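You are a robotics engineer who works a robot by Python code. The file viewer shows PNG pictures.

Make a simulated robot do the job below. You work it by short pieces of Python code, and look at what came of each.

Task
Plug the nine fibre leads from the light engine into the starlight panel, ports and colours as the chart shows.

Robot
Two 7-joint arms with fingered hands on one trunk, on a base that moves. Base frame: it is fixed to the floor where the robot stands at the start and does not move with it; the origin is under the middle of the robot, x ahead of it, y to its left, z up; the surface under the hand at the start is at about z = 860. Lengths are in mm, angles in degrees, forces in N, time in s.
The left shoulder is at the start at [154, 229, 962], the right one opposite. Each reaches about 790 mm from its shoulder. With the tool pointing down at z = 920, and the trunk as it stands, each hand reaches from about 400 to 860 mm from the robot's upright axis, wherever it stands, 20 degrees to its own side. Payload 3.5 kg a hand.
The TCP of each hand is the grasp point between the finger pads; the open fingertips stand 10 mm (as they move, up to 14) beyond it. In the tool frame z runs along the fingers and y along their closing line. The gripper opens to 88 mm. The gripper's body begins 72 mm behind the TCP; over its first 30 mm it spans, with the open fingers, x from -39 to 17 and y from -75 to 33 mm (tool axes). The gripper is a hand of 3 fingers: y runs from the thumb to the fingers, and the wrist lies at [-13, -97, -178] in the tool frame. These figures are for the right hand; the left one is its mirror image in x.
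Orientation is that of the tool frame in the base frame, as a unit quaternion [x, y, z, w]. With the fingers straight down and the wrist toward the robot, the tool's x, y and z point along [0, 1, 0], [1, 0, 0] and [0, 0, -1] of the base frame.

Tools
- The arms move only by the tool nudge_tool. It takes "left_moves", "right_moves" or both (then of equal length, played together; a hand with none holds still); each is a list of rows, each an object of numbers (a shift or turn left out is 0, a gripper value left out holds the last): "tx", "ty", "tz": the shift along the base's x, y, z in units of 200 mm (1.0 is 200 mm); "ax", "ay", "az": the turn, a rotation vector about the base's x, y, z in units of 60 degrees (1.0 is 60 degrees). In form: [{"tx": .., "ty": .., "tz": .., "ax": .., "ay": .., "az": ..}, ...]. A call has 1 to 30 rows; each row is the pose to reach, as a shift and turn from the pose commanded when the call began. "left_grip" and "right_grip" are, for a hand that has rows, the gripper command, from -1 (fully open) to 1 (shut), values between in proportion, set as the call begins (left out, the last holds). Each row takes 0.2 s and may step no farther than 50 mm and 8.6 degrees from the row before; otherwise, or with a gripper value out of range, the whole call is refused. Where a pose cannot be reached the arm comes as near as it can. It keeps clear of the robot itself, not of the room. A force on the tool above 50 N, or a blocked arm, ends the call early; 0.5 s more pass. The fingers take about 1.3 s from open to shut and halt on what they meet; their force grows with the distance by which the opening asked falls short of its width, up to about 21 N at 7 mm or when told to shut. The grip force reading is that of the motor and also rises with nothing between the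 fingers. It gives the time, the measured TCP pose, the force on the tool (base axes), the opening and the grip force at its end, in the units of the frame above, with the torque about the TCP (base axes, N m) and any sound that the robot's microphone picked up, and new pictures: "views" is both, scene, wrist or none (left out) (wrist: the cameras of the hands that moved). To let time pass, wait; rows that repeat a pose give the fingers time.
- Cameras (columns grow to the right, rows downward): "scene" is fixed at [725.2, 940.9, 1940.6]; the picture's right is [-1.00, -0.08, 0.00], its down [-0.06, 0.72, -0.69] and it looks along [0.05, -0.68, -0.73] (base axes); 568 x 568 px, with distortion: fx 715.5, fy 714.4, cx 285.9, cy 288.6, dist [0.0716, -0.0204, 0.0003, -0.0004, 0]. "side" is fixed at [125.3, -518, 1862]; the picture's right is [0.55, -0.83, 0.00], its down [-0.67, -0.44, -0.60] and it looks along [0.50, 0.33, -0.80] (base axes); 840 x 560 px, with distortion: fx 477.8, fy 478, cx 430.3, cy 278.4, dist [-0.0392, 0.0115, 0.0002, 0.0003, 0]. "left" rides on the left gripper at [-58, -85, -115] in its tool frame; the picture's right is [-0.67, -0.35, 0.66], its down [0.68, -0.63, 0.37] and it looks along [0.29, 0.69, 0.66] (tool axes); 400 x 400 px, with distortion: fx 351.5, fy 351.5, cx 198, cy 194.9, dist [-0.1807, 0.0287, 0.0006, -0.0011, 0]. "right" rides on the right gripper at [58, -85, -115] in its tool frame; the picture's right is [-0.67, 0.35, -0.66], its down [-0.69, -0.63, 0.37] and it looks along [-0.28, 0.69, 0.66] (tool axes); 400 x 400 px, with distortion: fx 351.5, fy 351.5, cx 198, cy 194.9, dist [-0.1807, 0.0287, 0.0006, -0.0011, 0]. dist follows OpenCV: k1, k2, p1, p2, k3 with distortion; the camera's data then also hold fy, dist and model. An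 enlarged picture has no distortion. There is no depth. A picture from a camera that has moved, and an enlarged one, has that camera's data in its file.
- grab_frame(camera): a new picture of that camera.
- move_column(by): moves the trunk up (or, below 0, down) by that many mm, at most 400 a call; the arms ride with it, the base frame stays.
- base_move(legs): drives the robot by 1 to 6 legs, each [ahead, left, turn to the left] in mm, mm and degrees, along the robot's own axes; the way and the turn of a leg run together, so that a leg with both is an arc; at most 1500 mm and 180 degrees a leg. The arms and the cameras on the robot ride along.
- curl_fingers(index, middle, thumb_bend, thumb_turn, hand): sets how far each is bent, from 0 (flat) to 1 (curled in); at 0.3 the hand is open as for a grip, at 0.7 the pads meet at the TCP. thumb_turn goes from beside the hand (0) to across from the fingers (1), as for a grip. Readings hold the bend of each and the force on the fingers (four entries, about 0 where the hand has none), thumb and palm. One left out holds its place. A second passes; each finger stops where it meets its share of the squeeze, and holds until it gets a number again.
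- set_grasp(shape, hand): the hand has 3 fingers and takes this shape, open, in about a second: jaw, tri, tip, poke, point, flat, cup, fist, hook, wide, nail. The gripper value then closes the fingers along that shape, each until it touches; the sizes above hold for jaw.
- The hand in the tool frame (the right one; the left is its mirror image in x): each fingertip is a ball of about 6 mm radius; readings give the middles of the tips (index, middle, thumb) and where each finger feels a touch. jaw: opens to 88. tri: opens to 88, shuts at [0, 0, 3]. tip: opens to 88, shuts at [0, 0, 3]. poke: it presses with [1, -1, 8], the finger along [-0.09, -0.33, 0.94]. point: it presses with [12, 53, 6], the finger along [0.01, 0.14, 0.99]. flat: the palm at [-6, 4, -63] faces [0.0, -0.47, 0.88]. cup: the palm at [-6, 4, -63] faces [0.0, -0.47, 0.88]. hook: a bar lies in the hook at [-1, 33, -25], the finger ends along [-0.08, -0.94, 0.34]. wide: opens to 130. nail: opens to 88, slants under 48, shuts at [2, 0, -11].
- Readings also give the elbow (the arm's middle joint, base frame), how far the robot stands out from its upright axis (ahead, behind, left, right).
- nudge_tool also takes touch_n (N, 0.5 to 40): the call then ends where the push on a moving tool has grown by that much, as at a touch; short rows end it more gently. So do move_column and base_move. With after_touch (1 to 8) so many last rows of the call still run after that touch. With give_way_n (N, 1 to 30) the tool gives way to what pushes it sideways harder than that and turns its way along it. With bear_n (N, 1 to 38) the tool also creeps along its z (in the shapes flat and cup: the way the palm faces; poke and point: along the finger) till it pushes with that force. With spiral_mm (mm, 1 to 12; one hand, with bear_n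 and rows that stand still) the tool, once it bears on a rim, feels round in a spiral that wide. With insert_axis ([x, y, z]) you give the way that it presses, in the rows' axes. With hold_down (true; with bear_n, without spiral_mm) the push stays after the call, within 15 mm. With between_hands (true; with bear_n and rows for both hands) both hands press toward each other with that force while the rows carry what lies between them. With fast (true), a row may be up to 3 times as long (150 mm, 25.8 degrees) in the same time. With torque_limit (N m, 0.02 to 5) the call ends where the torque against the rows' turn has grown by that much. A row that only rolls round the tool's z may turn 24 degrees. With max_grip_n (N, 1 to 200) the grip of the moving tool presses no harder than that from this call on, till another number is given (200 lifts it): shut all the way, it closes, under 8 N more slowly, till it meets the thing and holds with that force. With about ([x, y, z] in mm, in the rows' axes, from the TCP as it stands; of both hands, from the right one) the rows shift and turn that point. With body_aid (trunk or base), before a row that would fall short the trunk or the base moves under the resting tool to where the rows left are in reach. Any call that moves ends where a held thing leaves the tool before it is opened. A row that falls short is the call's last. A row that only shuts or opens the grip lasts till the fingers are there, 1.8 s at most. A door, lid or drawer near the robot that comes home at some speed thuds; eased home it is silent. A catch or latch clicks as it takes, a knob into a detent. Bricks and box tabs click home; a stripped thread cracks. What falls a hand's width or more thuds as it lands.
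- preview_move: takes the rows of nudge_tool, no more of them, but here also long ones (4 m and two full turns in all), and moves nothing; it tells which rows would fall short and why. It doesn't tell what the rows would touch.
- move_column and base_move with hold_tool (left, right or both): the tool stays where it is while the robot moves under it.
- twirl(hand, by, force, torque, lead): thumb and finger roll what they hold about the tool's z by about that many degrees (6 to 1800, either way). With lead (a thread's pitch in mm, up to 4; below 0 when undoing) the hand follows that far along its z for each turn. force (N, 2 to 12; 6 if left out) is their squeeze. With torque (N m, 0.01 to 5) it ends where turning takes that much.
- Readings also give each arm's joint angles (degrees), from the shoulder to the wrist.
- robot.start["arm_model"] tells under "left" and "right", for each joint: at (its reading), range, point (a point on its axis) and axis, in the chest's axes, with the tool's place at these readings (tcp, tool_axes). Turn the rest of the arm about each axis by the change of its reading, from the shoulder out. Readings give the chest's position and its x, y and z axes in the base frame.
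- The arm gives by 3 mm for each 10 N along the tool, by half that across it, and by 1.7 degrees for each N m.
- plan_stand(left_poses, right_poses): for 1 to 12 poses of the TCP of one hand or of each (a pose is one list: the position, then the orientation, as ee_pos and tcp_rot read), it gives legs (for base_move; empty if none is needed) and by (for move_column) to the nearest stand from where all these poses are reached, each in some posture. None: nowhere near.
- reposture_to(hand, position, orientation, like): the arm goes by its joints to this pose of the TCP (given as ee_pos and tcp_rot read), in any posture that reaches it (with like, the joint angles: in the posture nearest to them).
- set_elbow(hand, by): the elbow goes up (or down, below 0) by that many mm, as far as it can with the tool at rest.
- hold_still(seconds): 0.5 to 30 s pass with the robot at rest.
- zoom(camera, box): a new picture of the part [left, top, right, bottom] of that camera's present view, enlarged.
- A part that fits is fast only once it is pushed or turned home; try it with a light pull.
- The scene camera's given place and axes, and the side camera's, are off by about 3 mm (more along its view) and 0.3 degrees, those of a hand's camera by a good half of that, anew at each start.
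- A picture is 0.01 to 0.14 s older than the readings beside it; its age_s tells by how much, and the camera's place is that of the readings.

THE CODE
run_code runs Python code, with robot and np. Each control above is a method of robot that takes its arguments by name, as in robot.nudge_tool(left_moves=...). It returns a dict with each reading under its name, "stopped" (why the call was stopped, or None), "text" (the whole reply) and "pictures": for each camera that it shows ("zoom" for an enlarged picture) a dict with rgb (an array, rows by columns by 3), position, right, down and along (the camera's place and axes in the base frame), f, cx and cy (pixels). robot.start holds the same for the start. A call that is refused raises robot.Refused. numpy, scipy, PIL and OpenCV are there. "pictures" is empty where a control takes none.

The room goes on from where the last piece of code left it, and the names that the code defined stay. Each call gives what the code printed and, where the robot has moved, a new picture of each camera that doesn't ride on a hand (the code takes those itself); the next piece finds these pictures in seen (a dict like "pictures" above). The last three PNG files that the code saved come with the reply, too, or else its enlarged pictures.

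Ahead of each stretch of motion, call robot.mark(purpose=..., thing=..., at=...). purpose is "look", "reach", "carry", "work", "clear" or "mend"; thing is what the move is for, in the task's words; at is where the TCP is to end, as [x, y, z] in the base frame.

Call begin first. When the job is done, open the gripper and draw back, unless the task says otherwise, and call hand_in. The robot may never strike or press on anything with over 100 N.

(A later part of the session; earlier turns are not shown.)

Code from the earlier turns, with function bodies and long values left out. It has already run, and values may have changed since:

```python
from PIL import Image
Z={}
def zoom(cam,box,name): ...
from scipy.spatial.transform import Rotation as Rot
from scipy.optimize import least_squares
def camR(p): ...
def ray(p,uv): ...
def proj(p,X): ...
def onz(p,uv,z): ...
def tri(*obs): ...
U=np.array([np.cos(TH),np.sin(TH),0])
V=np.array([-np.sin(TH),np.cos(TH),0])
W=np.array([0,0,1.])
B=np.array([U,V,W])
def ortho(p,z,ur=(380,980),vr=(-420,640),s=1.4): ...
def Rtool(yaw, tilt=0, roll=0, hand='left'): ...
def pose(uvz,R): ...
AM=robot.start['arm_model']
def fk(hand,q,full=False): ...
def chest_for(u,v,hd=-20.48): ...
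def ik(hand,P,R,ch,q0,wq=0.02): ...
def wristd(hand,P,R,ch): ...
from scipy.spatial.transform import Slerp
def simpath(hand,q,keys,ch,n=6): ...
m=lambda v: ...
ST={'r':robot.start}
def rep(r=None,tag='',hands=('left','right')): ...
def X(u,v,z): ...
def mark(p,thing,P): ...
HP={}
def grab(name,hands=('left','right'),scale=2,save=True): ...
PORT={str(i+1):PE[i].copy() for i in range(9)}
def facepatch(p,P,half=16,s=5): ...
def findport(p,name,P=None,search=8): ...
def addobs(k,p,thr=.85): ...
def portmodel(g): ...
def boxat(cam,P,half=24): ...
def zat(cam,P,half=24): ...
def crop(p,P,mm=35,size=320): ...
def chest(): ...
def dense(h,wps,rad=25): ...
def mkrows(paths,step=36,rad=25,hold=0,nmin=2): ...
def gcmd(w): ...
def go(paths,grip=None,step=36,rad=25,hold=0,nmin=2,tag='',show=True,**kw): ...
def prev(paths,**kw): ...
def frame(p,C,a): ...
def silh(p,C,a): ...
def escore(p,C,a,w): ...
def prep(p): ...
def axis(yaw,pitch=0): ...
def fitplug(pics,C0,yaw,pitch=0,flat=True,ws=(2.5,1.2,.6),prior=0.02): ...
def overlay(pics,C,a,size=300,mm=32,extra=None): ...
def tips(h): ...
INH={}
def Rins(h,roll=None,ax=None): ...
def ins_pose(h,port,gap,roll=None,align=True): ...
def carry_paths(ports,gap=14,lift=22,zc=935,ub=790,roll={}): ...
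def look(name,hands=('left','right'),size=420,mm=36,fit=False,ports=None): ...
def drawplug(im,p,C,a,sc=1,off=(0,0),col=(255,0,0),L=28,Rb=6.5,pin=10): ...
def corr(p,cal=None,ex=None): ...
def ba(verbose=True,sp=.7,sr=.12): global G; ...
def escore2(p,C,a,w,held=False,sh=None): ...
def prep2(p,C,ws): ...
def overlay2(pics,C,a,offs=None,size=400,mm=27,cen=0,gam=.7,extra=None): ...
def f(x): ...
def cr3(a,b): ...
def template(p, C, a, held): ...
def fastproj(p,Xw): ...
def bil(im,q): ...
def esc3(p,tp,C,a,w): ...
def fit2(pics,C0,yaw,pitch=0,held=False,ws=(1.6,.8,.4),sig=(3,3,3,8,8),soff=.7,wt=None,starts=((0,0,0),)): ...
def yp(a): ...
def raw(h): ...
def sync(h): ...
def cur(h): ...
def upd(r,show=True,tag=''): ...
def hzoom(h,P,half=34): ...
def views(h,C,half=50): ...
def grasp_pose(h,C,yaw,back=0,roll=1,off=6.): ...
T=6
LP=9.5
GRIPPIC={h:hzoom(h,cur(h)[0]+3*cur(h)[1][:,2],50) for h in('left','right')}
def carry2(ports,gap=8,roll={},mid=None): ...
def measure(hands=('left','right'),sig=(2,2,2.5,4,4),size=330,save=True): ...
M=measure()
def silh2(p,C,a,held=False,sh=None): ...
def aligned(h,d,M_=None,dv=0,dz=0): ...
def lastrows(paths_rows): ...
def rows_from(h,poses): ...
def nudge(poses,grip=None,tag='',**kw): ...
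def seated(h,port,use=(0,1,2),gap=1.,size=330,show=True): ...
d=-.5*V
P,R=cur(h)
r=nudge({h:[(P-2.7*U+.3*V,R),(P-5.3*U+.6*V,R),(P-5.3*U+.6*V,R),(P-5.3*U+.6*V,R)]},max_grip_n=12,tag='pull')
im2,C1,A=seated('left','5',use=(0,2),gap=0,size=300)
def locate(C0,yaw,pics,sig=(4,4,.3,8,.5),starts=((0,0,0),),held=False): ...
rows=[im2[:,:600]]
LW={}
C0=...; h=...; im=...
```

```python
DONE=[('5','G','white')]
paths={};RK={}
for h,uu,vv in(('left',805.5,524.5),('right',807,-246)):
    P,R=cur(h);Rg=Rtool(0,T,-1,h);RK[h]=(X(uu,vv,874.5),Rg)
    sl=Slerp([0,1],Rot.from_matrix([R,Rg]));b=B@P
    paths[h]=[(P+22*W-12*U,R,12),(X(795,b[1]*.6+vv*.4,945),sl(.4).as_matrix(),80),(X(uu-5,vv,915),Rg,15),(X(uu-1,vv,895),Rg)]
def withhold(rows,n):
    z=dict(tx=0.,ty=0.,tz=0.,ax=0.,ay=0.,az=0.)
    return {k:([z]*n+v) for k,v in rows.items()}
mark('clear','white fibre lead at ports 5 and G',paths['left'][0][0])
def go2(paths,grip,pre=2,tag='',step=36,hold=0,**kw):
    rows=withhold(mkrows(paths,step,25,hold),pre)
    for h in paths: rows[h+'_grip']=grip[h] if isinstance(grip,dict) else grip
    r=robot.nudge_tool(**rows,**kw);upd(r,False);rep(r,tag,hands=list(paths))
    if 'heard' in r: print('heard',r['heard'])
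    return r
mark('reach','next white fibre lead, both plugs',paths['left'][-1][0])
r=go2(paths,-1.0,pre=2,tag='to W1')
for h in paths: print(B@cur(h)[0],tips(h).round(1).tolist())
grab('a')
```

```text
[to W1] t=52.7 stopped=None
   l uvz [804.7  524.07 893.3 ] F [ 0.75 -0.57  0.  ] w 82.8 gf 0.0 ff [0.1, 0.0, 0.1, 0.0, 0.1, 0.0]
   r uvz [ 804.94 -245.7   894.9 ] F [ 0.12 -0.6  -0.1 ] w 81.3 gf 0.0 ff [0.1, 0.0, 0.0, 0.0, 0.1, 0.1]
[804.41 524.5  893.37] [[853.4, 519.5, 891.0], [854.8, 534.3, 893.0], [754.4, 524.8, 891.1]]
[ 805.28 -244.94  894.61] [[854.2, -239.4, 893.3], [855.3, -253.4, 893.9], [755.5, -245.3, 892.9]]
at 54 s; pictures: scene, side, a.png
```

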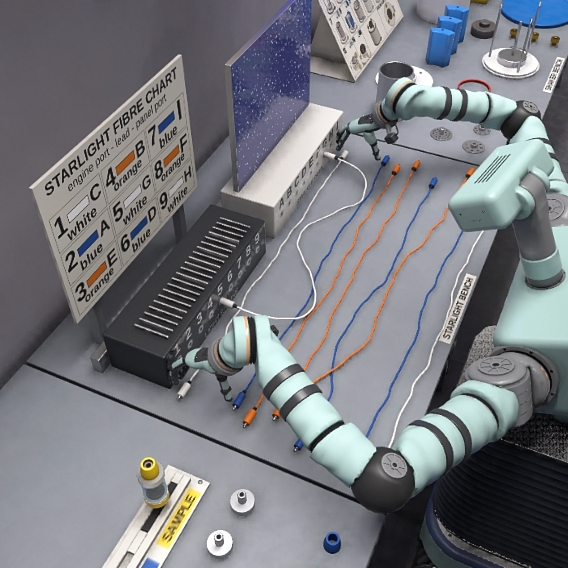

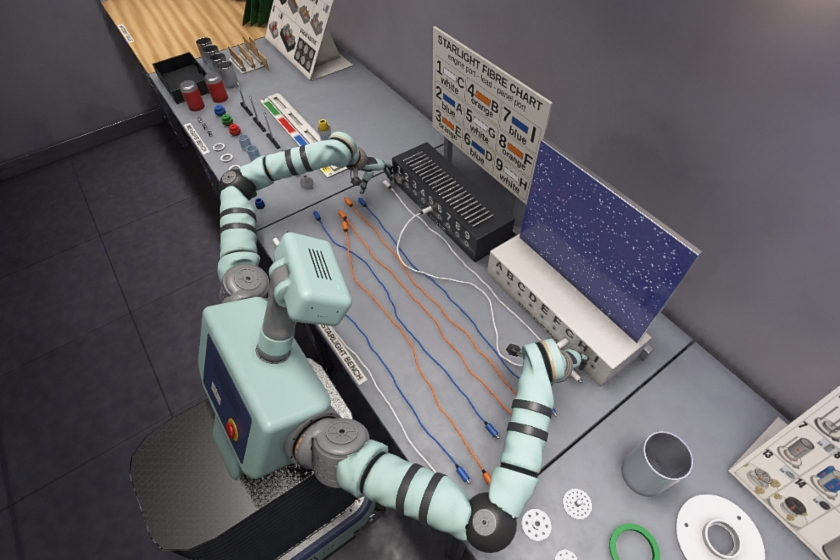

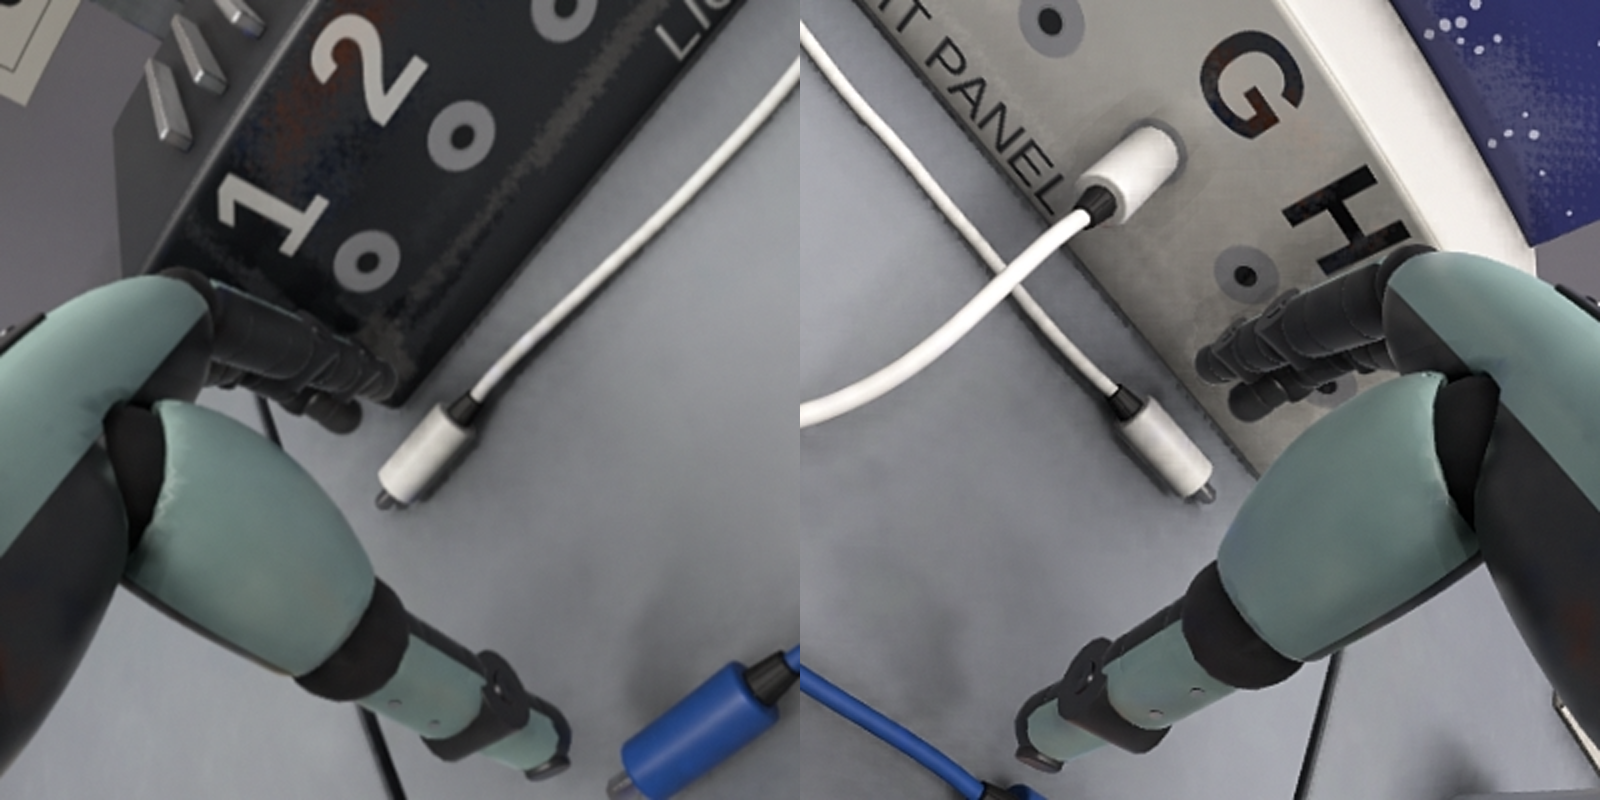

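```python
mark('reach','next white fibre lead, both plugs',RK['left'][0])
r=go({'left':[(X(806,524.5,880),RK['left'][1],3),(X(806,524.5,874.5),None)],'right':[(X(807.3,-246,880),RK['right'][1],3),(X(807.3,-246,874.5),None)]},step=8,touch_n=4,tag='down')
for h in paths: print(B@cur(h)[0],tips(h).round(1).tolist())
if r['stopped'] is None:
    mark('work','white fibre lead: draw its plugs away from the boxes',RK['left'][0])
    r=nudge({h:[(cur(h)[0],cur(h)[1])]*5 for h in RK},grip=gcmd(24),tag='rake')
    for h in paths: print(B@cur(h)[0],tips(h).round(1).tolist())
grab('a')
```

```text
[down] t=55.3 stopped=None
   l uvz [805.81 524.81 873.3 ] F [ 0.58 -0.42  0.4 ] w 82.8 gf 0.0 ff [0.1, 0.0, 0.0, 0.1, 0.0, 0.1]
   r uvz [ 806.23 -245.43  875.4 ] F [-0.14  0.37  0.2 ] w 81.3 gf 0.1 ff [0.0, 0.0, 0.0, 0.0, 0.0, 0.0]
[805.76 524.8  874.18] [[854.8, 519.8, 871.8], [856.2, 534.6, 873.8], [755.8, 525.1, 871.9]]
[ 806.08 -245.62  875.42] [[855.0, -240.0, 874.2], [856.1, -254.1, 874.7], [756.3, -246.0, 873.7]]
[rake] t=58.2 stopped=None
   l uvz [805.81 524.81 873.4 ] F [0.  0.  0.3] w 25.0 gf 0.0 ff [0.0, 0.0, 0.0, 0.1, 0.0, 0.0]
   r uvz [ 806.17 -245.56  875.5 ] F [ 0.05 -0.41 -0.4 ] w 22.8 gf 0.0 ff [0.1, 0.0, 0.1, 0.0, 0.0, 0.0]
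    meanF left [ 0.11 -0.    0.07]
    meanF right [ 0.08 -0.01  0.09]
[805.81 524.82 874.28] [[824.0, 520.3, 871.2], [824.0, 534.3, 872.8], [787.3, 525.2, 871.9]]
[ 806.03 -245.63  875.52] [[824.9, -241.0, 871.5], [824.4, -254.9, 874.3], [787.4, -245.7, 872.3]]
at 58 s; pictures: scene, side, a.png
```

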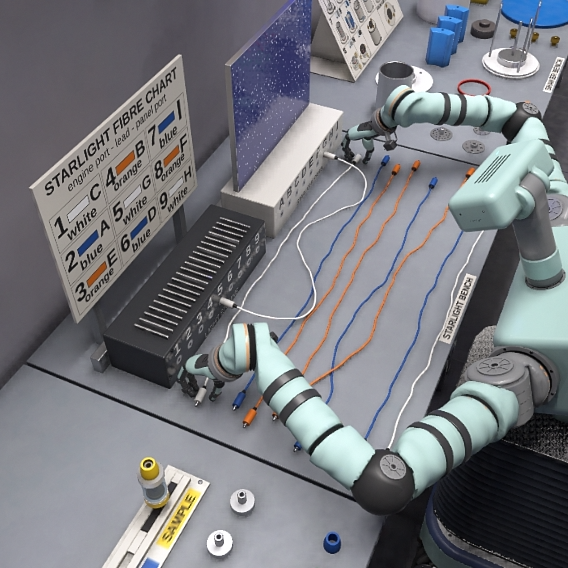

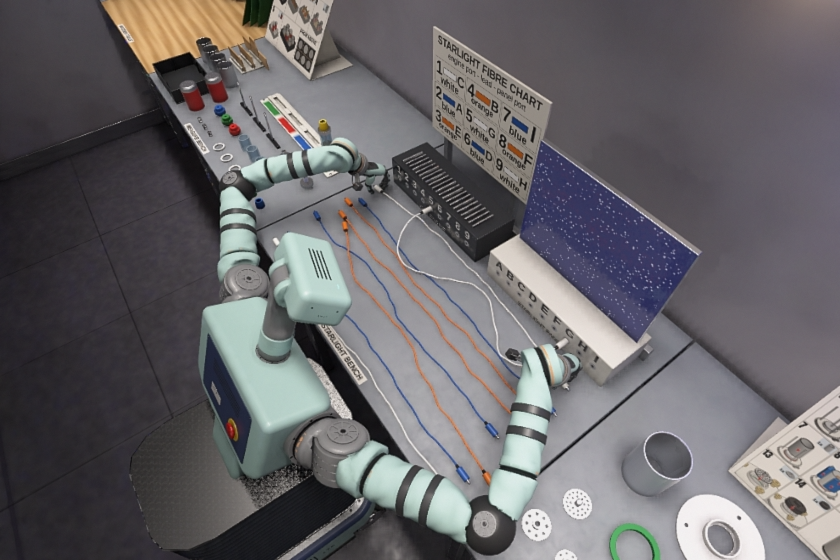

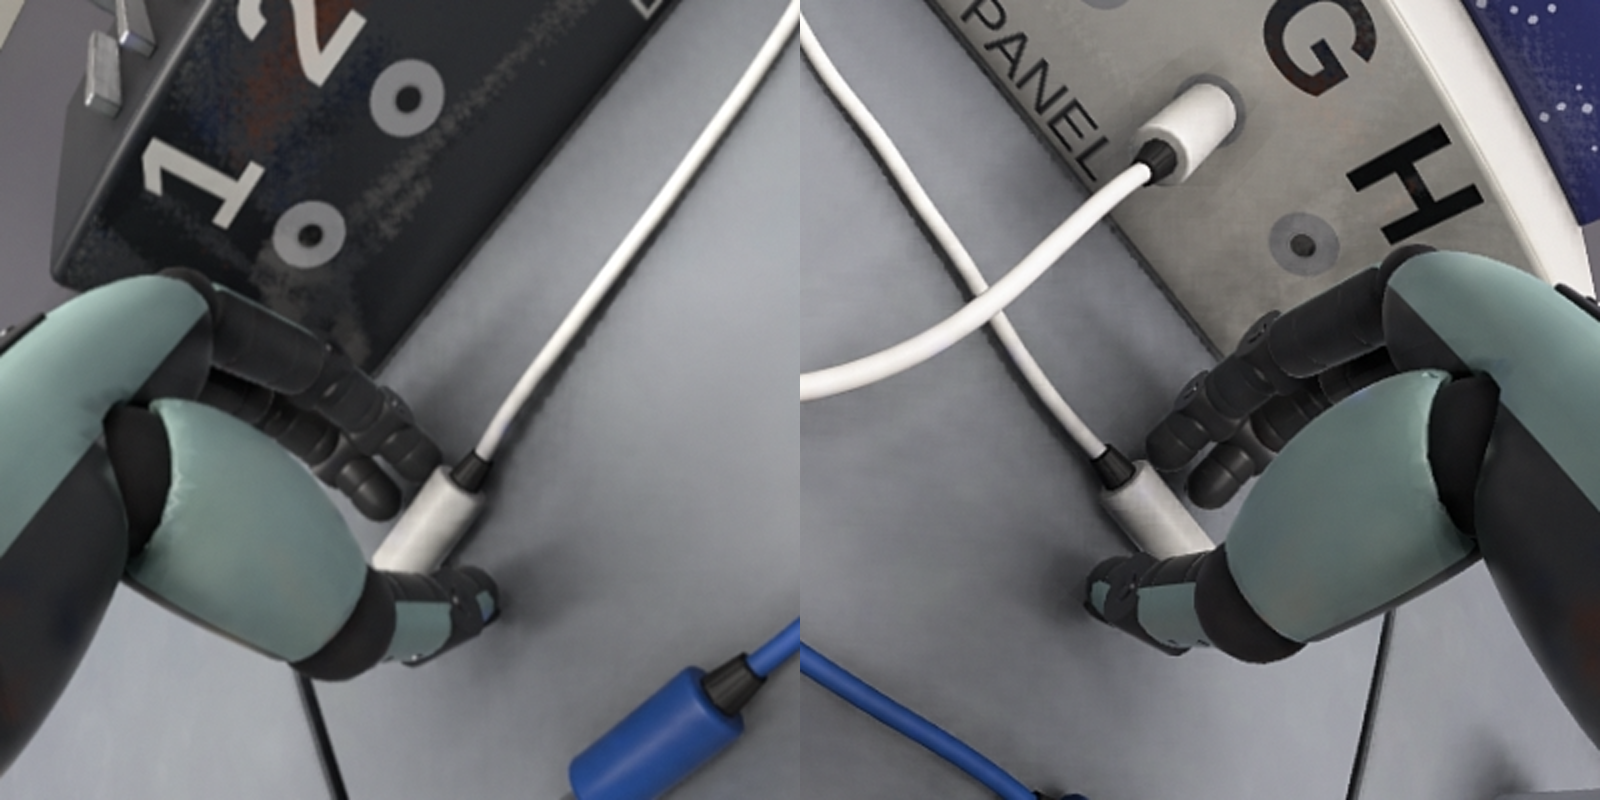

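```python
def grasp_pose(h,C,yaw,back=0,roll=-1.5,off=6.3):
    y0=yaw-(90 if h=='left' else -90)
    R=Rtool(y0,T,roll,h);a=axis(yaw)
    P=C-off*a-back*Rtool(y0,0,0,h)[:,1];P=P.copy();P[2]=870.3
    return P,R
def relocate(LW,use={'left':(0,1,2),'right':(0,1)},held=True,starts=((0,0,0),)):
    rows=[]
    for h,(C0,y0) in LW.items():
        C0=C0.copy();C0[2]=867.
        pv=[hzoom(h,C0-3*axis(y0),50) if i==0 else zat(('','scene','side')[i],C0) for i in use[h]]
        C,y,pt,of=fit2(pv,C0,y0,0,held=held,sig=(5,5,.3,10,.3),soff=.7,starts=starts);LW[h]=(C,y);print(h,'plug',B@C,round(y,1),np.round([np.linalg.norm(o) for o in of],1))
        rows.append(overlay2(pv,C,axis(y,pt),of,size=260))
    Image.fromarray(np.hstack(rows)).save('loc.png')
for h,uv0,uv1 in(('left',(232,243),(198,283)),('right',(162,243),(198,281))):
    p=corr(HP['a_'+h[0]]);a0=onz(p,uv0,867);a1=onz(p,uv1,867);y=yp(a1-a0)[0];LW[h]=(a0+14*axis(y),y);print(B@LW[h][0],y)
relocate(LW,starts=((0,0,0),(2,0,0),(-2,0,0)))
```

```text
[810.71 529.5  867.  ] 93.63048539220894
[ 809.79 -251.75  867.  ] -90.23174899753444
left plug [809.79 528.85 867.04] 98.4 [0.3 0.4 0.7]
right plug [ 809.14 -250.75  866.88] -95.1 [0.5 0.5]
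at 58 s; pictures: loc.png
```

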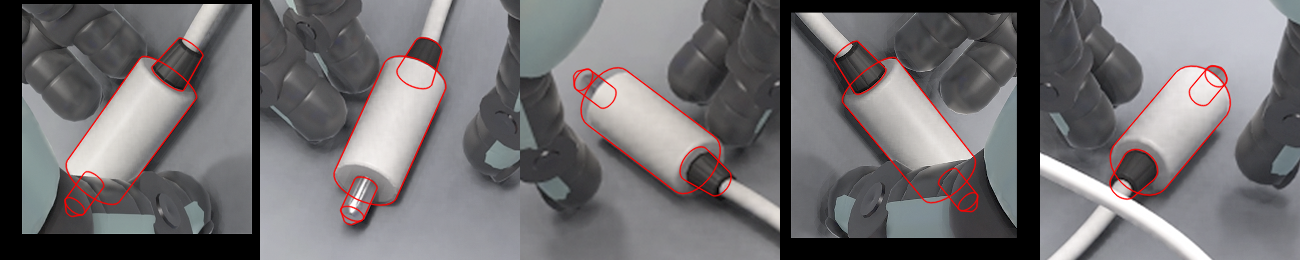

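```python
SG={'left':1,'right':-1}
def pick(LW,thing,back={}):
    GP={h:grasp_pose(h,C,y-2.5*SG[h],back=back.get(h,0)) for h,(C,y) in LW.items()}
    mark('reach',thing,list(GP.values())[0][0])
    paths={}
    for h in GP:
        P,R=cur(h);dz=P[2]-GP[h][0][2]
        paths[h]=[(GP[h][0]+.6*dz*W,GP[h][1],5),GP[h]] if dz>9 else [GP[h]]
    r=go(paths,step=9,hold=2,tag='down')
    poses={}
    for h in GP:
        Fz=r.get(h+'_mean force',r[h+'_ft_force'])[2];P,R=cur(h)
        dz=-np.clip((3.8-Fz)/3.5,-1.2,1.3) if Fz>.7 else -1.4
        print(h,'z',P[2].round(1),'Fz',Fz,'dz',round(dz,1));poses[h]=[(P+dz*W,R)]*4
    r=nudge(poses,grip=1.0,max_grip_n=8,bear_n=3.5,tag='close')
    rows=[]
    for h,(C,y) in LW.items():
        P,R=cur(h);C0=P+6*axis(y);C0[2]=866.9
        p=hzoom(h,P+3*R[:,2],50);GRIPPIC[h]=p
        C1,y1,p1,of=fit2([p],C0,y,0,held=True,sig=(4,4,.1,10,.1),soff=.05,ws=(1.6,.8,.35),starts=((0,0,0),(1.5,0,0),(-1.5,0,0)))
        INH[h]=(R.T@(C1-P),R.T@axis(y1,p1));INH0[h]=INH[h];print(h,'in hand',INH[h],'z',P[2].round(1),r[h+'_fingertips']);rows.append(overlay2([p],C1,axis(y1,p1),of,size=300,mm=20,cen=-6))
    Image.fromarray(np.hstack(rows)).save('grip.png')
INH0={}
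pick(LW,'second white fibre lead, both plugs',back={'left':1.5,'right':1.5})
```

```text
[down] t=59.7 stopped=None
   l uvz [808.08 520.74 870.1 ] F [ 0.4  -0.49  1.6 ] w 25.0 gf 0.1 ff [0.0, 0.1, 0.0, 0.0, 0.9, 0.1]
   r uvz [ 808.59 -246.04  869.9 ] F [0.43 1.12 4.  ] w 22.9 gf 0.1 ff [0.1, 0.0, 0.0, 0.0, 3.5, 0.0]
left z 870.6 Fz 0.64 dz -1.4
right z 870.3 Fz 3.63 dz -0.0
[close] t=61.1 stopped=None
   l uvz [808.18 520.46 870.1 ] F [-0.04  2.12  3.7 ] w 9.5 gf 8.2 ff [7.2, 2.0, 0.1, 0.1, 7.3, 0.0]
   r uvz [ 809.03 -245.77  870.3 ] F [0.34 0.23 3.6 ] w 6.5 gf 8.0 ff [10.1, 2.4, 0.1, 0.1, 8.6, 0.0]
    meanF left [0.54 0.17 4.5 ]
    meanF right [ 1.18 -0.19  4.68]
left in hand (array([ 5.1 , -2.7 ,  4.15]), array([ 0.99, -0.08,  0.1 ])) z 870.6 [[-4.9, 8.9, 2.8], [9.9, 8.7, 3.2], [0.7, -12.9, 2.2]]
right in hand (array([-4.  , -1.67,  4.48]), array([-0.99, -0.02,  0.1 ])) z 871.0 [[4.8, 9.2, 4.3], [-9.1, 10.1, 2.3], [-0.9, -12.1, 3.6]]
at 61 s; pictures: scene, side, grip.png
```

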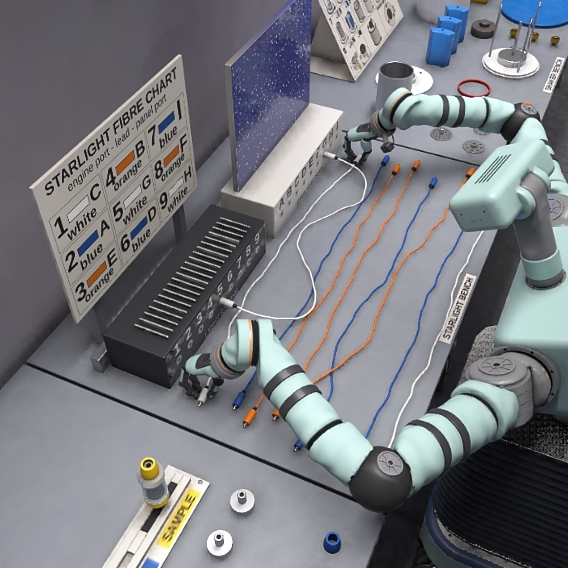

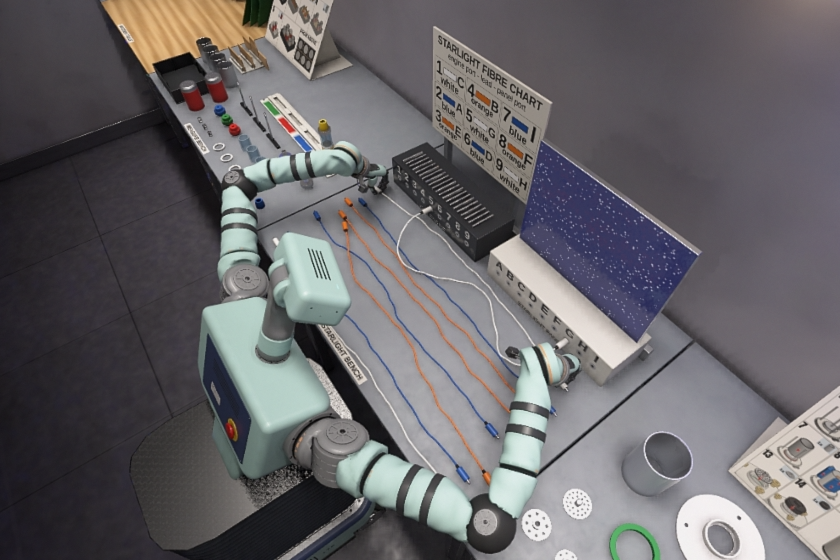

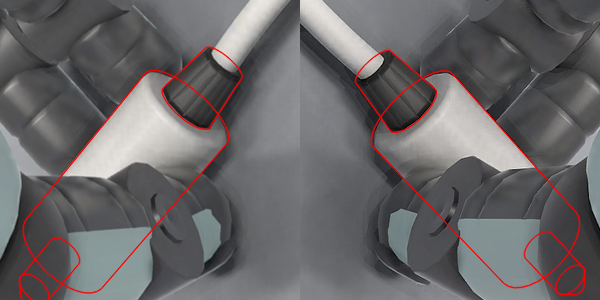

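```python
PORTS={'left':'9','right':'H'};ROLLS={'left':-4,'right':-10}
FW=45.
paths={}
for h in PORTS:
    P,R=cur(h);Pt,Rt=ins_pose(h,PORTS[h],14,ROLLS[h]);Pt=Pt-FW*U;b=B@P;bt=B@Pt;sl=Slerp([0,1],Rot.from_matrix([R,Rt]));s=SG[h]
    if h=='left': paths[h]=[(P+25*W-5*U-4*s*V,R,15),(X(765,b[1]-90,945),sl(.45).as_matrix(),70),(X(760,bt[1]+70,945),sl(.9).as_matrix(),60),(Pt,Rt)]
    else: paths[h]=[(P+20*W-5*U-2*s*V,R,10),(X(780,-248,905),sl(.6).as_matrix(),40),(Pt,Rt)]
mark('carry','second white fibre lead to ports 9 and H',paths['left'][-1][0]+FW*U)
r=go(paths,step=38,max_grip_n=7,tag='carry')
print(r['left_joint angles'],r['right_joint angles'],r['left_elbow'],r['right_elbow'])
grab('a')
```

```text
[carry] t=65.0 stopped=None
   l uvz [782.11 176.71 906.8 ] F [ 0.09  0.03 -0.1 ] w 10.0 gf 7.1 ff [4.4, 2.5, 0.0, 0.0, 6.9, 0.0]
   r uvz [ 784.23 -226.53  908.9 ] F [-0.33 -0.55  0.  ] w 7.4 gf 7.1 ff [5.4, 2.5, 0.0, 0.0, 7.8, 0.0]
[105.7, 53.6, -47.4, 83.0, 139.0, -94.2, -12.5] [85.5, 72.8, -21.8, 64.6, 164.0, -128.3, -23.6] [722.9, 236.7, 966.2] [365.1, -505.7, 940.2]
at 65 s; pictures: scene, side, a.png
```

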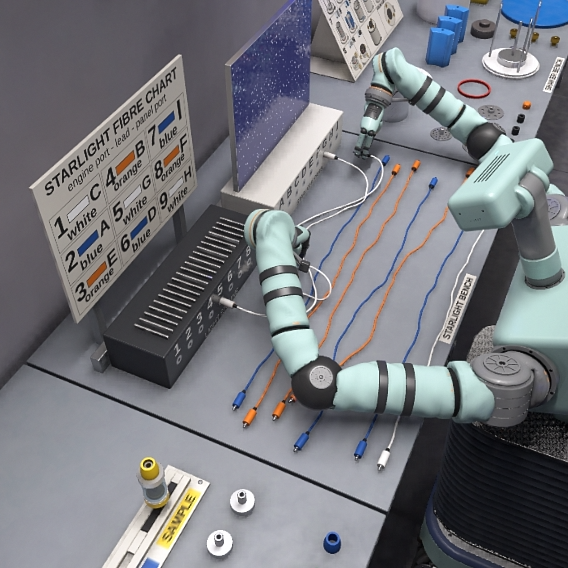

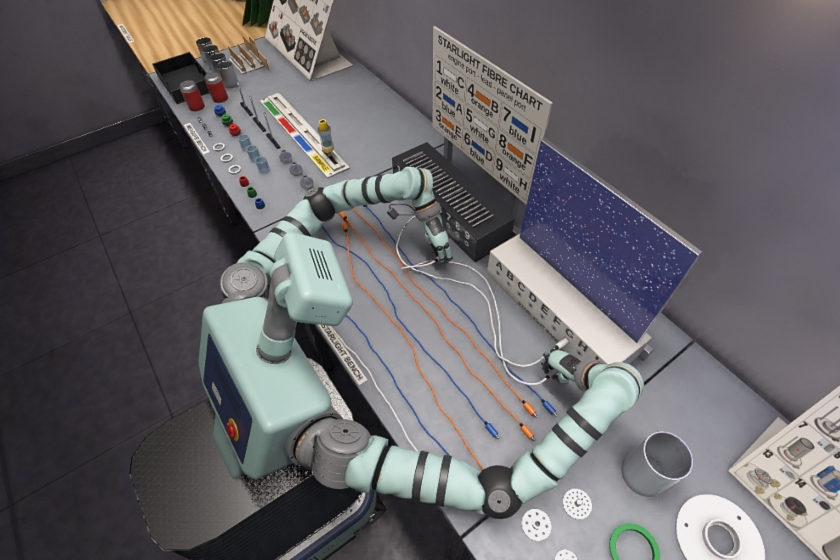

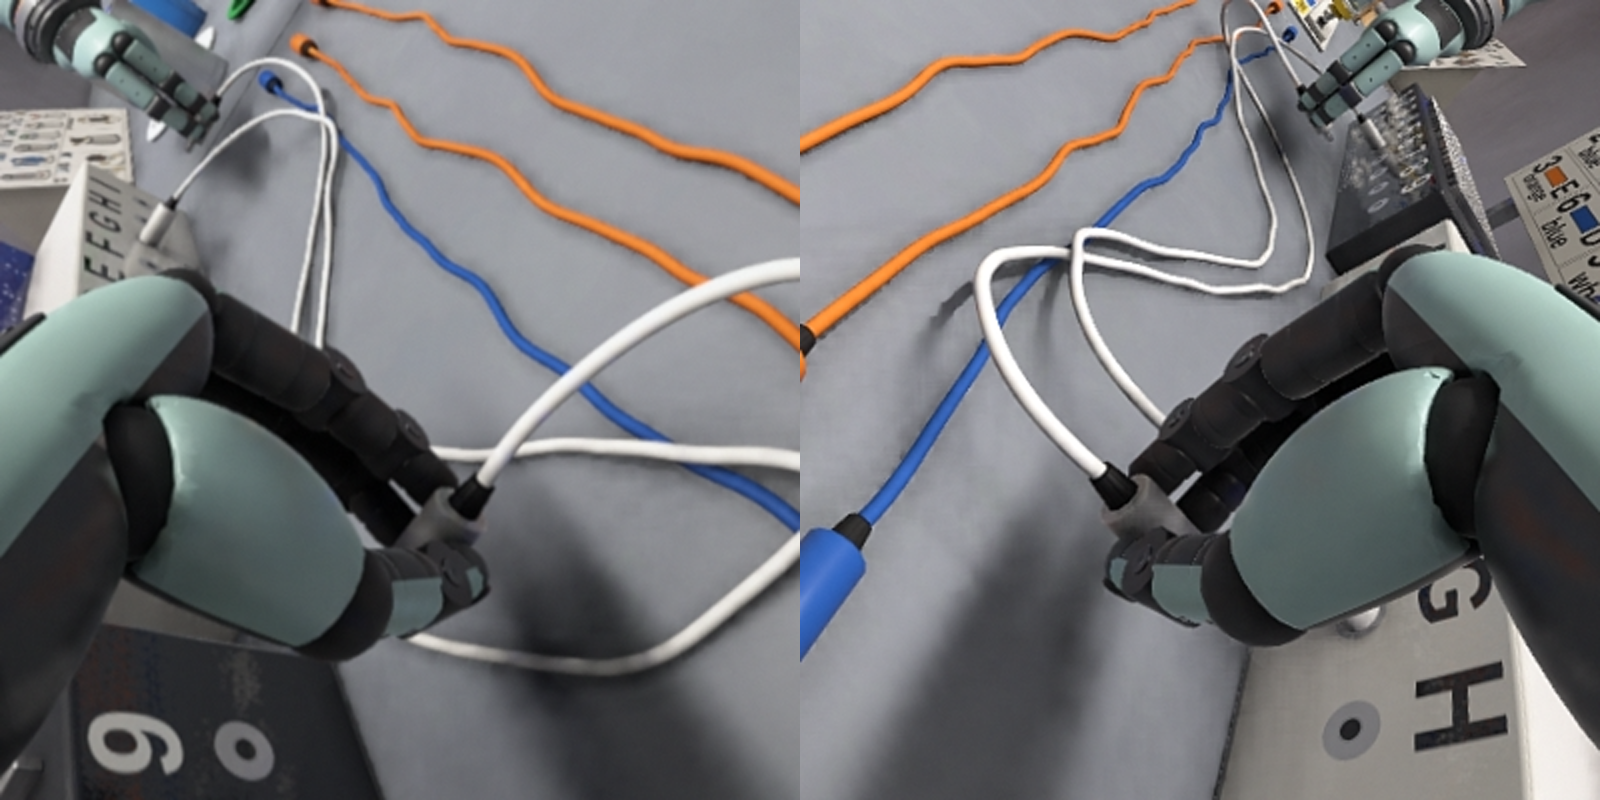

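```python
def chest_at(u,v):
    r=ST['r'];b=B@np.array(r['robot x, y, heading'][:2]+[0])
    return np.array(r['chest position'])+(u-b[0]+4.5)*U+(v-b[1])*V-3*W,np.array(r['chest axes']).T
def best_ik(h,P,R,ch,zel=1010):
    rg=np.array(AM[h]['range']);c,C=ch;Pl=C.T@(P-c);Rl=C.T@R
    def f(q):
        p,r,pts=fk(h,q,True)
        return np.r_[p-Pl,200*Rot.from_matrix(r@Rl.T).as_rotvec(),.02*((c+C@pts[3])[2]-zel)]
    s=least_squares(f,np.array([105,70,-55,75,135,-95,-10.]),bounds=(rg[:,0]+1,rg[:,1]-1),max_nfev=40)
    return s.x,np.linalg.norm(s.fun[:6]),B@(c+C@fk(h,s.x,True)[2][3])
for uv in((211,116),(211,56),(211,16),(181,16),(166,-24)):
    out=[]
    for h in PORTS:
        Pt,Rt=ins_pose(h,PORTS[h],-13,ROLLS[h]);q,e,el=best_ik(h,Pt,Rt,chest_at(*uv));out.append(f"{h[0]} j4={q[3]:.0f} j5={q[4]:.0f} e={e:.1f} elz={el[2]:.0f}")
    print(uv,out)
```

```text
(211, 116) ['l j4=75 j5=149 e=0.0 elz=1010', 'r j4=54 j5=163 e=0.0 elz=948']
(211, 56) ['l j4=76 j5=154 e=0.0 elz=1010', 'r j4=65 j5=163 e=0.0 elz=968']
(211, 16) ['l j4=75 j5=158 e=0.0 elz=1010', 'r j4=70 j5=163 e=0.0 elz=985']
(181, 16) ['l j4=64 j5=160 e=0.0 elz=1010', 'r j4=58 j5=163 e=0.0 elz=984']
(166, -24) ['l j4=55 j5=163 e=0.0 elz=1007', 'r j4=55 j5=163 e=0.0 elz=994']
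at 65 s; pictures: none, as the robot has not moved
```

```python
mark('carry','second white fibre lead to ports 9 and H',cur('right')[0])
r=upd(robot.base_move(legs=[[45,-90,0]],hold_tool='both'))
print(B@np.array(r['robot x, y, heading'][:2]+[0]),r['robot x, y, heading'][2],r['left_elbow'],r['right_elbow'],r['right_joint angles'])
if r['stopped'] is None:
    paths={h:[ins_pose(h,PORTS[h],8,ROLLS[h])] for h in PORTS}
    mark('carry','second white fibre lead to ports 9 and H',paths['right'][-1][0])
    r=go(paths,step=22,tag='up to ports');print(r['left_elbow'],r['right_elbow'],r['right_joint angles'])
grab('a')
```

```text
[] t=71.2 stopped=None
   l uvz [779.76 181.28 907.  ] F [-0.68 -0.47 -1.2 ] w 9.0 gf 7.2 ff [3.6, 2.7, 0.0, 0.0, 6.4, 0.1]
   r uvz [ 781.98 -220.22  910.9 ] F [0.87 0.54 0.5 ] w 7.3 gf 7.3 ff [5.3, 2.5, 0.1, 0.0, 8.0, 0.0]
[205.17  29.44   0.  ] -20.5 [716.0, 231.1, 965.9] [356.8, -611.6, 920.1] [77.4, 73.2, -17.1, 89.7, 155.1, -110.1, -17.0]
[up to ports] t=73.1 stopped=None
   l uvz [832.11 172.01 908.4 ] F [-0.4  -0.36  0.7 ] w 8.8 gf 6.6 ff [4.2, 1.9, 0.0, 0.0, 6.3, 0.0]
   r uvz [ 835.33 -231.04  907.3 ] F [ 0.09  0.03 -1.2 ] w 7.4 gf 7.0 ff [5.2, 2.6, 0.0, 0.0, 7.9, 0.1]
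[729.3, 187.6, 966.9] [401.1, -591.4, 927.6] [86.7, 66.3, -22.7, 73.4, 154.0, -117.1, -20.4]
at 73 s; pictures: scene, side, a.png
```

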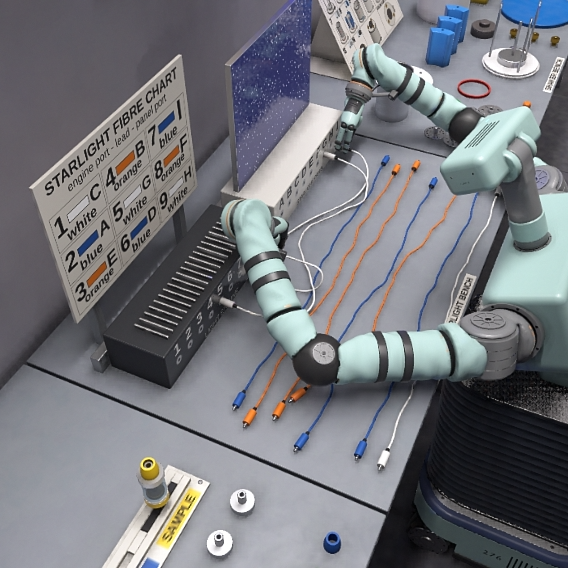

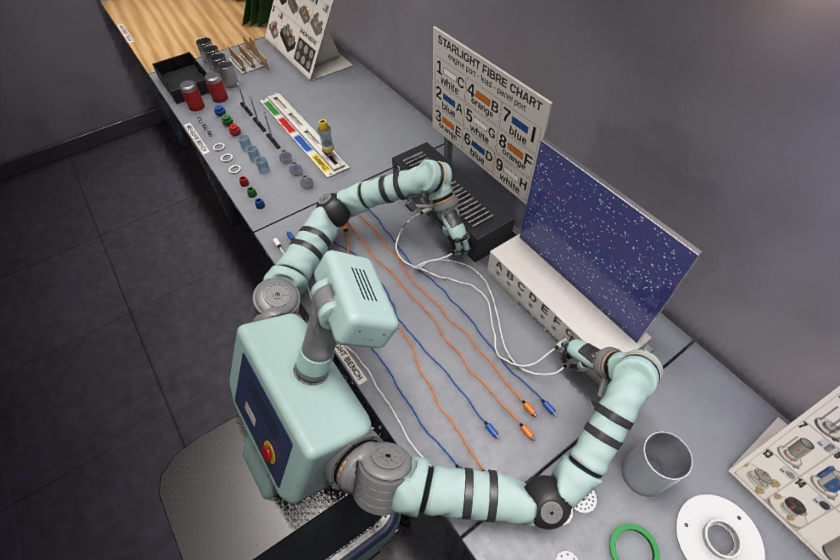

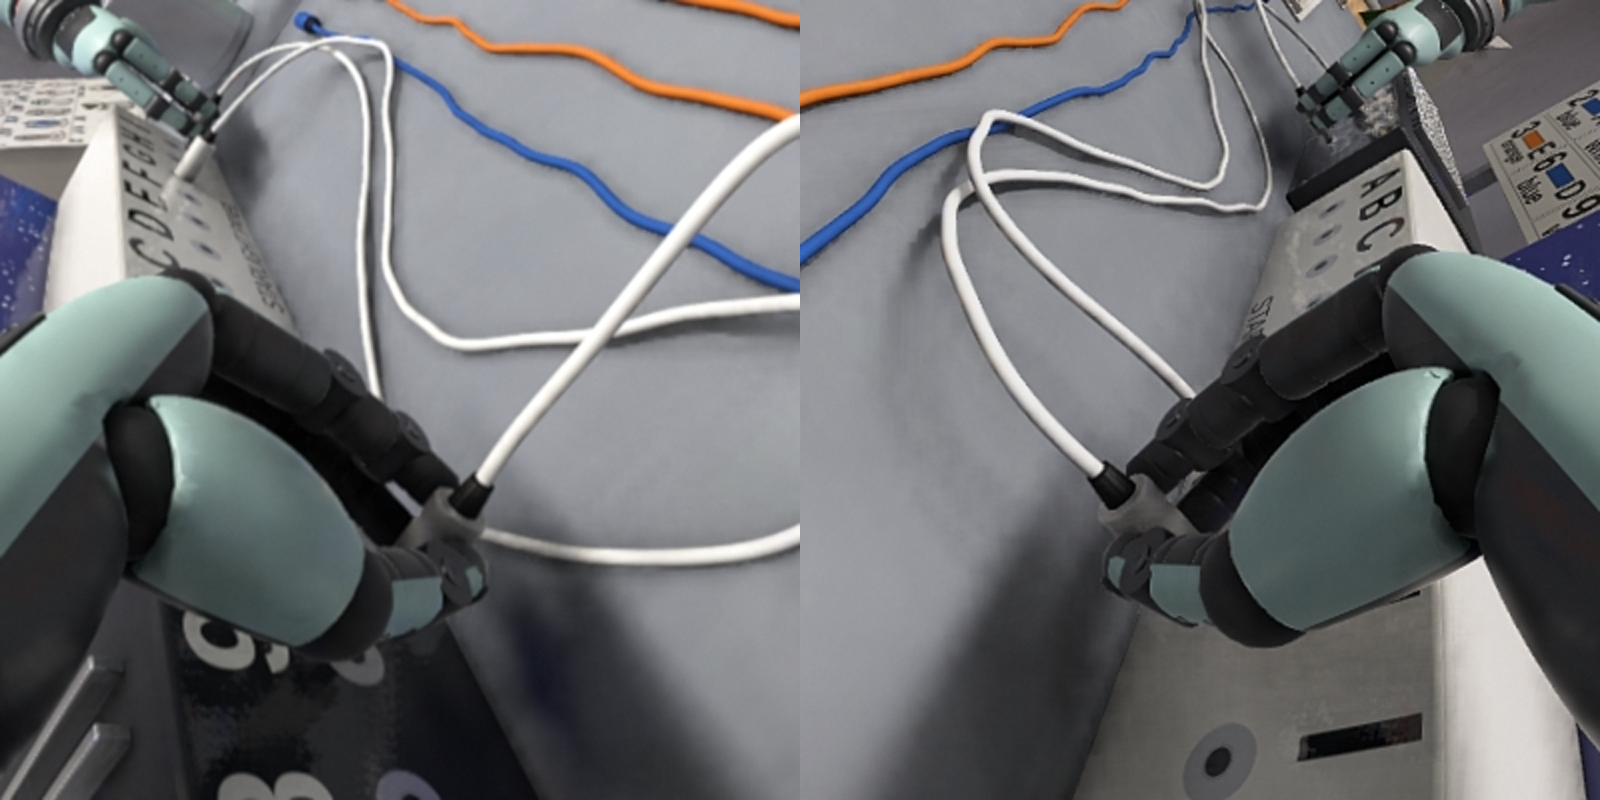

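```python
mark('carry','second white fibre lead to ports 9 and H',cur('right')[0])
r=upd(robot.set_elbow(hand='right',by=50));print(B@np.array(r['right_elbow']),r['right_joint angles'])
s0=robot.start['pictures']
print('cup top',B@tri((corr(s0['scene']),(396,72)),(corr(s0['side']),(668,455)))[0],'discs',B@onz(corr(s0['side']),(577,503),868),B@onz(corr(s0['side']),(537,524),868))
OTHER={'left':'right','right':'left'}
def getviews(h,C,A):
    pv={'own':hzoom(h,C-4*A,50),'scene':zat('scene',C),'side':zat('side',C)}
    o=OTHER[h];b=sync(o);q=proj(corr(b),C)[0]
    if 12<q[0]<388 and 12<q[1]<388: pv['other']=hzoom(o,C,33)
    return pv
PV={}
def showviews(hands=('left','right'),size=330):
    rows=[]
    for h in hands:
        P,R=cur(h);c,a=INH[h];C=P+R@c;A=R@a;PV[h]=getviews(h,C,A)
        im=overlay2(list(PV[h].values()),C,A,None,size=size,mm=30,cen=4,extra=np.array(list(PORT.values())));rows.append(np.hstack([im,np.zeros((size,4*size-im.shape[1],3),np.uint8)]))
        print(h,'predicted tip-port',B@(C+A*(14+LP)-PORT[PORTS[h]]),np.round(yp(A),1))
    Image.fromarray(np.vstack(rows)).save('pl.png')
showviews(size=380)
```

```text
[] t=74.1 stopped=None
   l uvz [832.94 170.93 908.5 ] F [-0.7  -0.69  0.4 ] w 8.8 gf 7.2 ff [4.3, 1.9, 0.1, 0.0, 6.2, 0.1]
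   r uvz [ 836.76 -231.14  905.2 ] F [0.84 0.31 0.3 ] w 7.4 gf 6.9 ff [5.3, 2.5, 0.0, 0.0, 8.0, 0.0]
[ 564.81 -427.61  972.5 ] [97.1, 76.1, -47.0, 74.4, 162.1, -102.4, -34.0]
cup top [ 803.44 -488.13  980.9 ] discs [ 650.45 -446.91  868.  ] [ 562.02 -428.13  868.  ]
left predicted tip-port [-6.15 -3.32 -0.61] [ 0.2 -0.2]
right predicted tip-port [-7.62 -4.1  -4.13] [ 0.1 -0.1]
at 74 s; pictures: scene, side, pl.png
```

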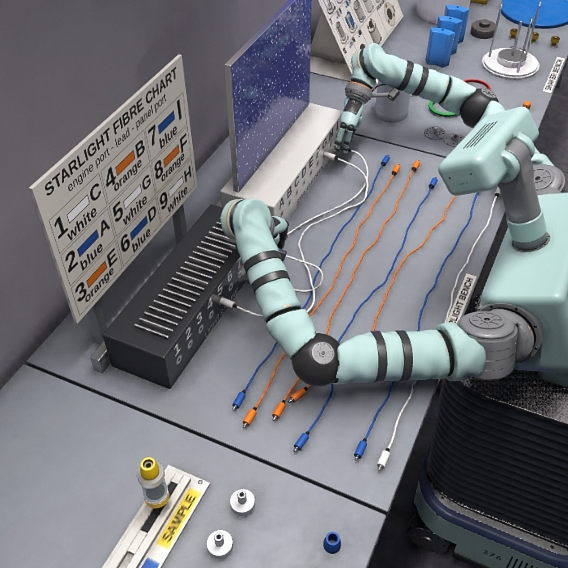

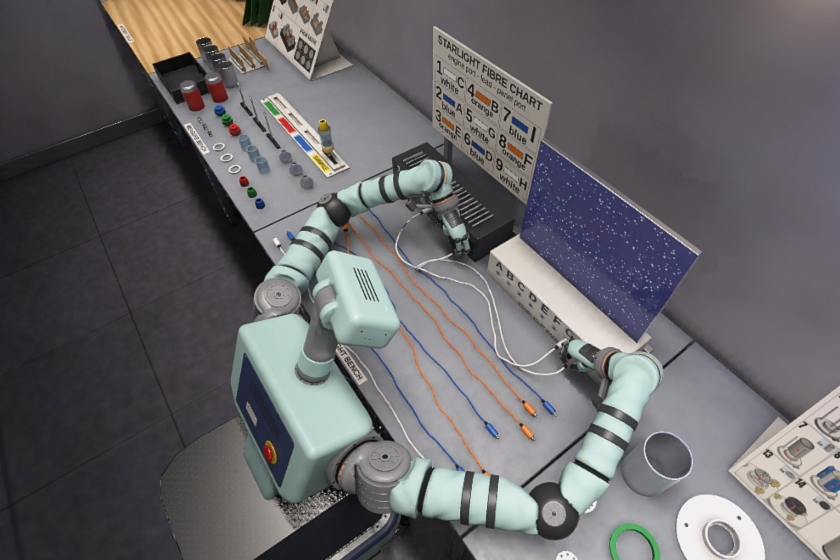

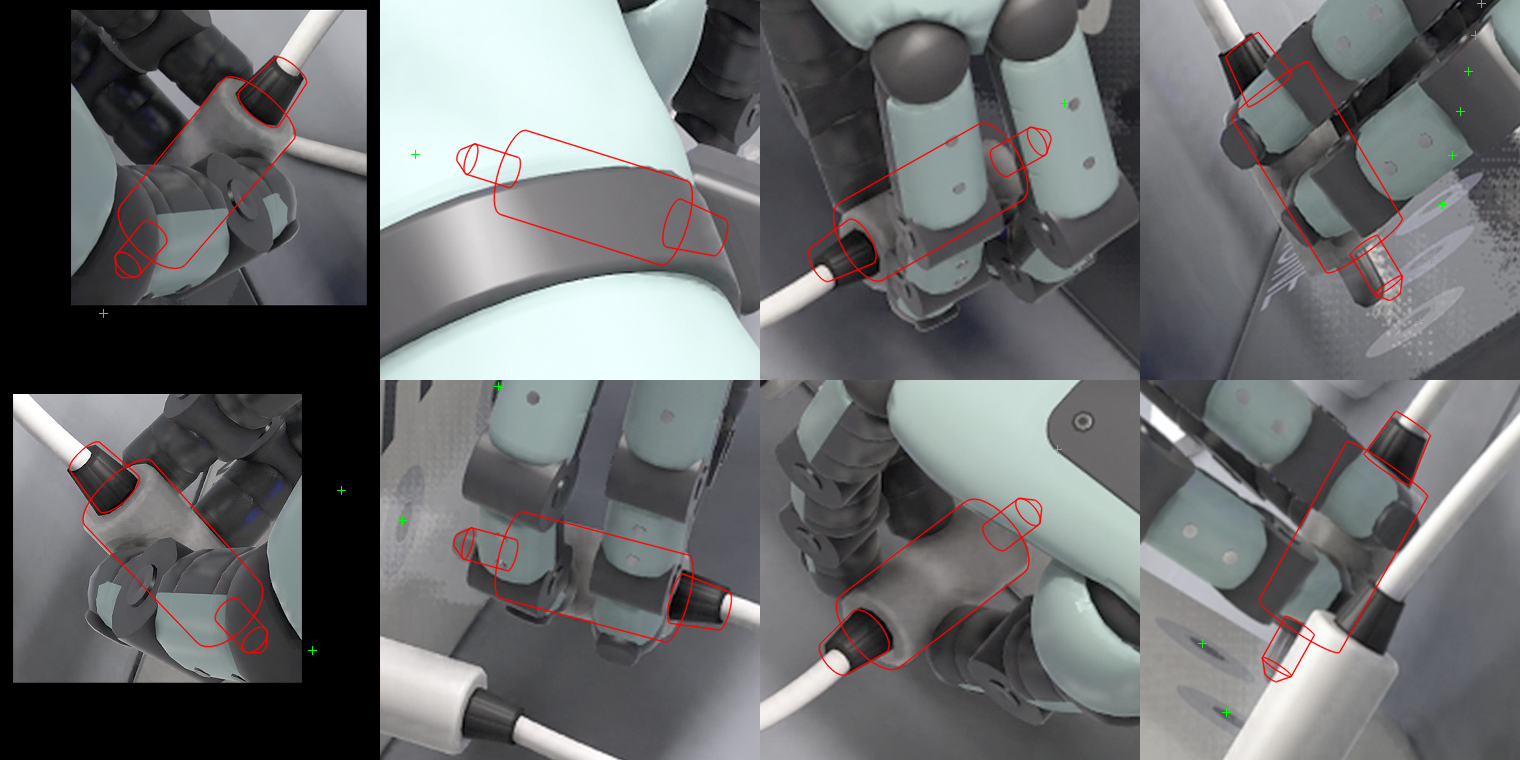

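```python
def portshift(p,names,thr=.6):
    # shift of the picture that puts the modelled ports on the seen ones, returned as a corrected picture
    pc=corr(p);ds=[]
    for n in names:
        f=findport(pc,n,search=12)
        if f and f[1]>thr: ds.append(f[0]-proj(pc,PORT[n])[0])
    return ds
def fitheld(h,use,pin=(),sig=(2.5,2.5,3,5,6),soff=.7,size=330,shift={}):
    P,R=cur(h);c,a=INH[h];C0=P+R@c;y0,p0=yp(R@a);pv=[]
    for k in use:
        p=dict(PV[h][k]);p['pin']=k in pin
        if k in shift: p['cx']+=shift[k][0];p['cy']+=shift[k][1]
        pv.append(p)
    best=None
    for dp in(0,-5):
        C1,y1,p1,of=fit2(pv,C0+dp*.2*W,y0,p0+dp,held=True,sig=sig,soff=soff,ws=(1.4,.7,.35));A=axis(y1,p1)
        ps=[prep2(p,C1,(.35,)) for p in pv]
        for p in ps:p['_R']=camR(p)
        sc=sum(esc3(p,template(p,C1,A,True),C1+o,A,.35) for p,o in zip(ps,of))-.25*sum(o@o for o in of)/soff**2
        if best is None or sc>best[0]+.3:best=(sc,C1,y1,p1,of)
    sc,C1,y1,p1,of=best;A=axis(y1,p1);M[h]=(C1,A)
    print(h,'tip-port',B@(C1+A*(14+LP)-PORT[PORTS[h]]),'yaw,pitch',round(y1,1),round(p1,1),'inhand',R.T@(C1-P),R.T@A,'off',np.round([np.linalg.norm(o) for o in of],1))
    im=overlay2(pv,C1,A,of,size=size,mm=27,cen=3,extra=np.array(list(PORT.values())));return np.hstack([im,np.zeros((size,4*size-im.shape[1],3),np.uint8)])
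print(portshift(PV['left']['other'],'98'),portshift(PV['right']['other'],'HG'))
Image.fromarray(np.vstack([fitheld('left',['own','side','other'],pin=['other']),fitheld('right',['own','scene','side','other'])])).save('pl.png')
```

```text
[array([-1.6 , -0.72])] []
left tip-port [-6.42 -4.43 -3.43] yaw,pitch 0.3 -3.1 inhand [ 4.79 -1.67  5.86] [ 0.99 -0.08  0.15] off [0.7 0.3 0.6]
right tip-port [-7.45 -4.08 -4.48] yaw,pitch 1.2 -0.5 inhand [-4.15 -2.12  4.6 ] [-0.99  0.    0.11] off [0.3 0.3 0.7 0.4]
at 74 s; pictures: pl.png
```

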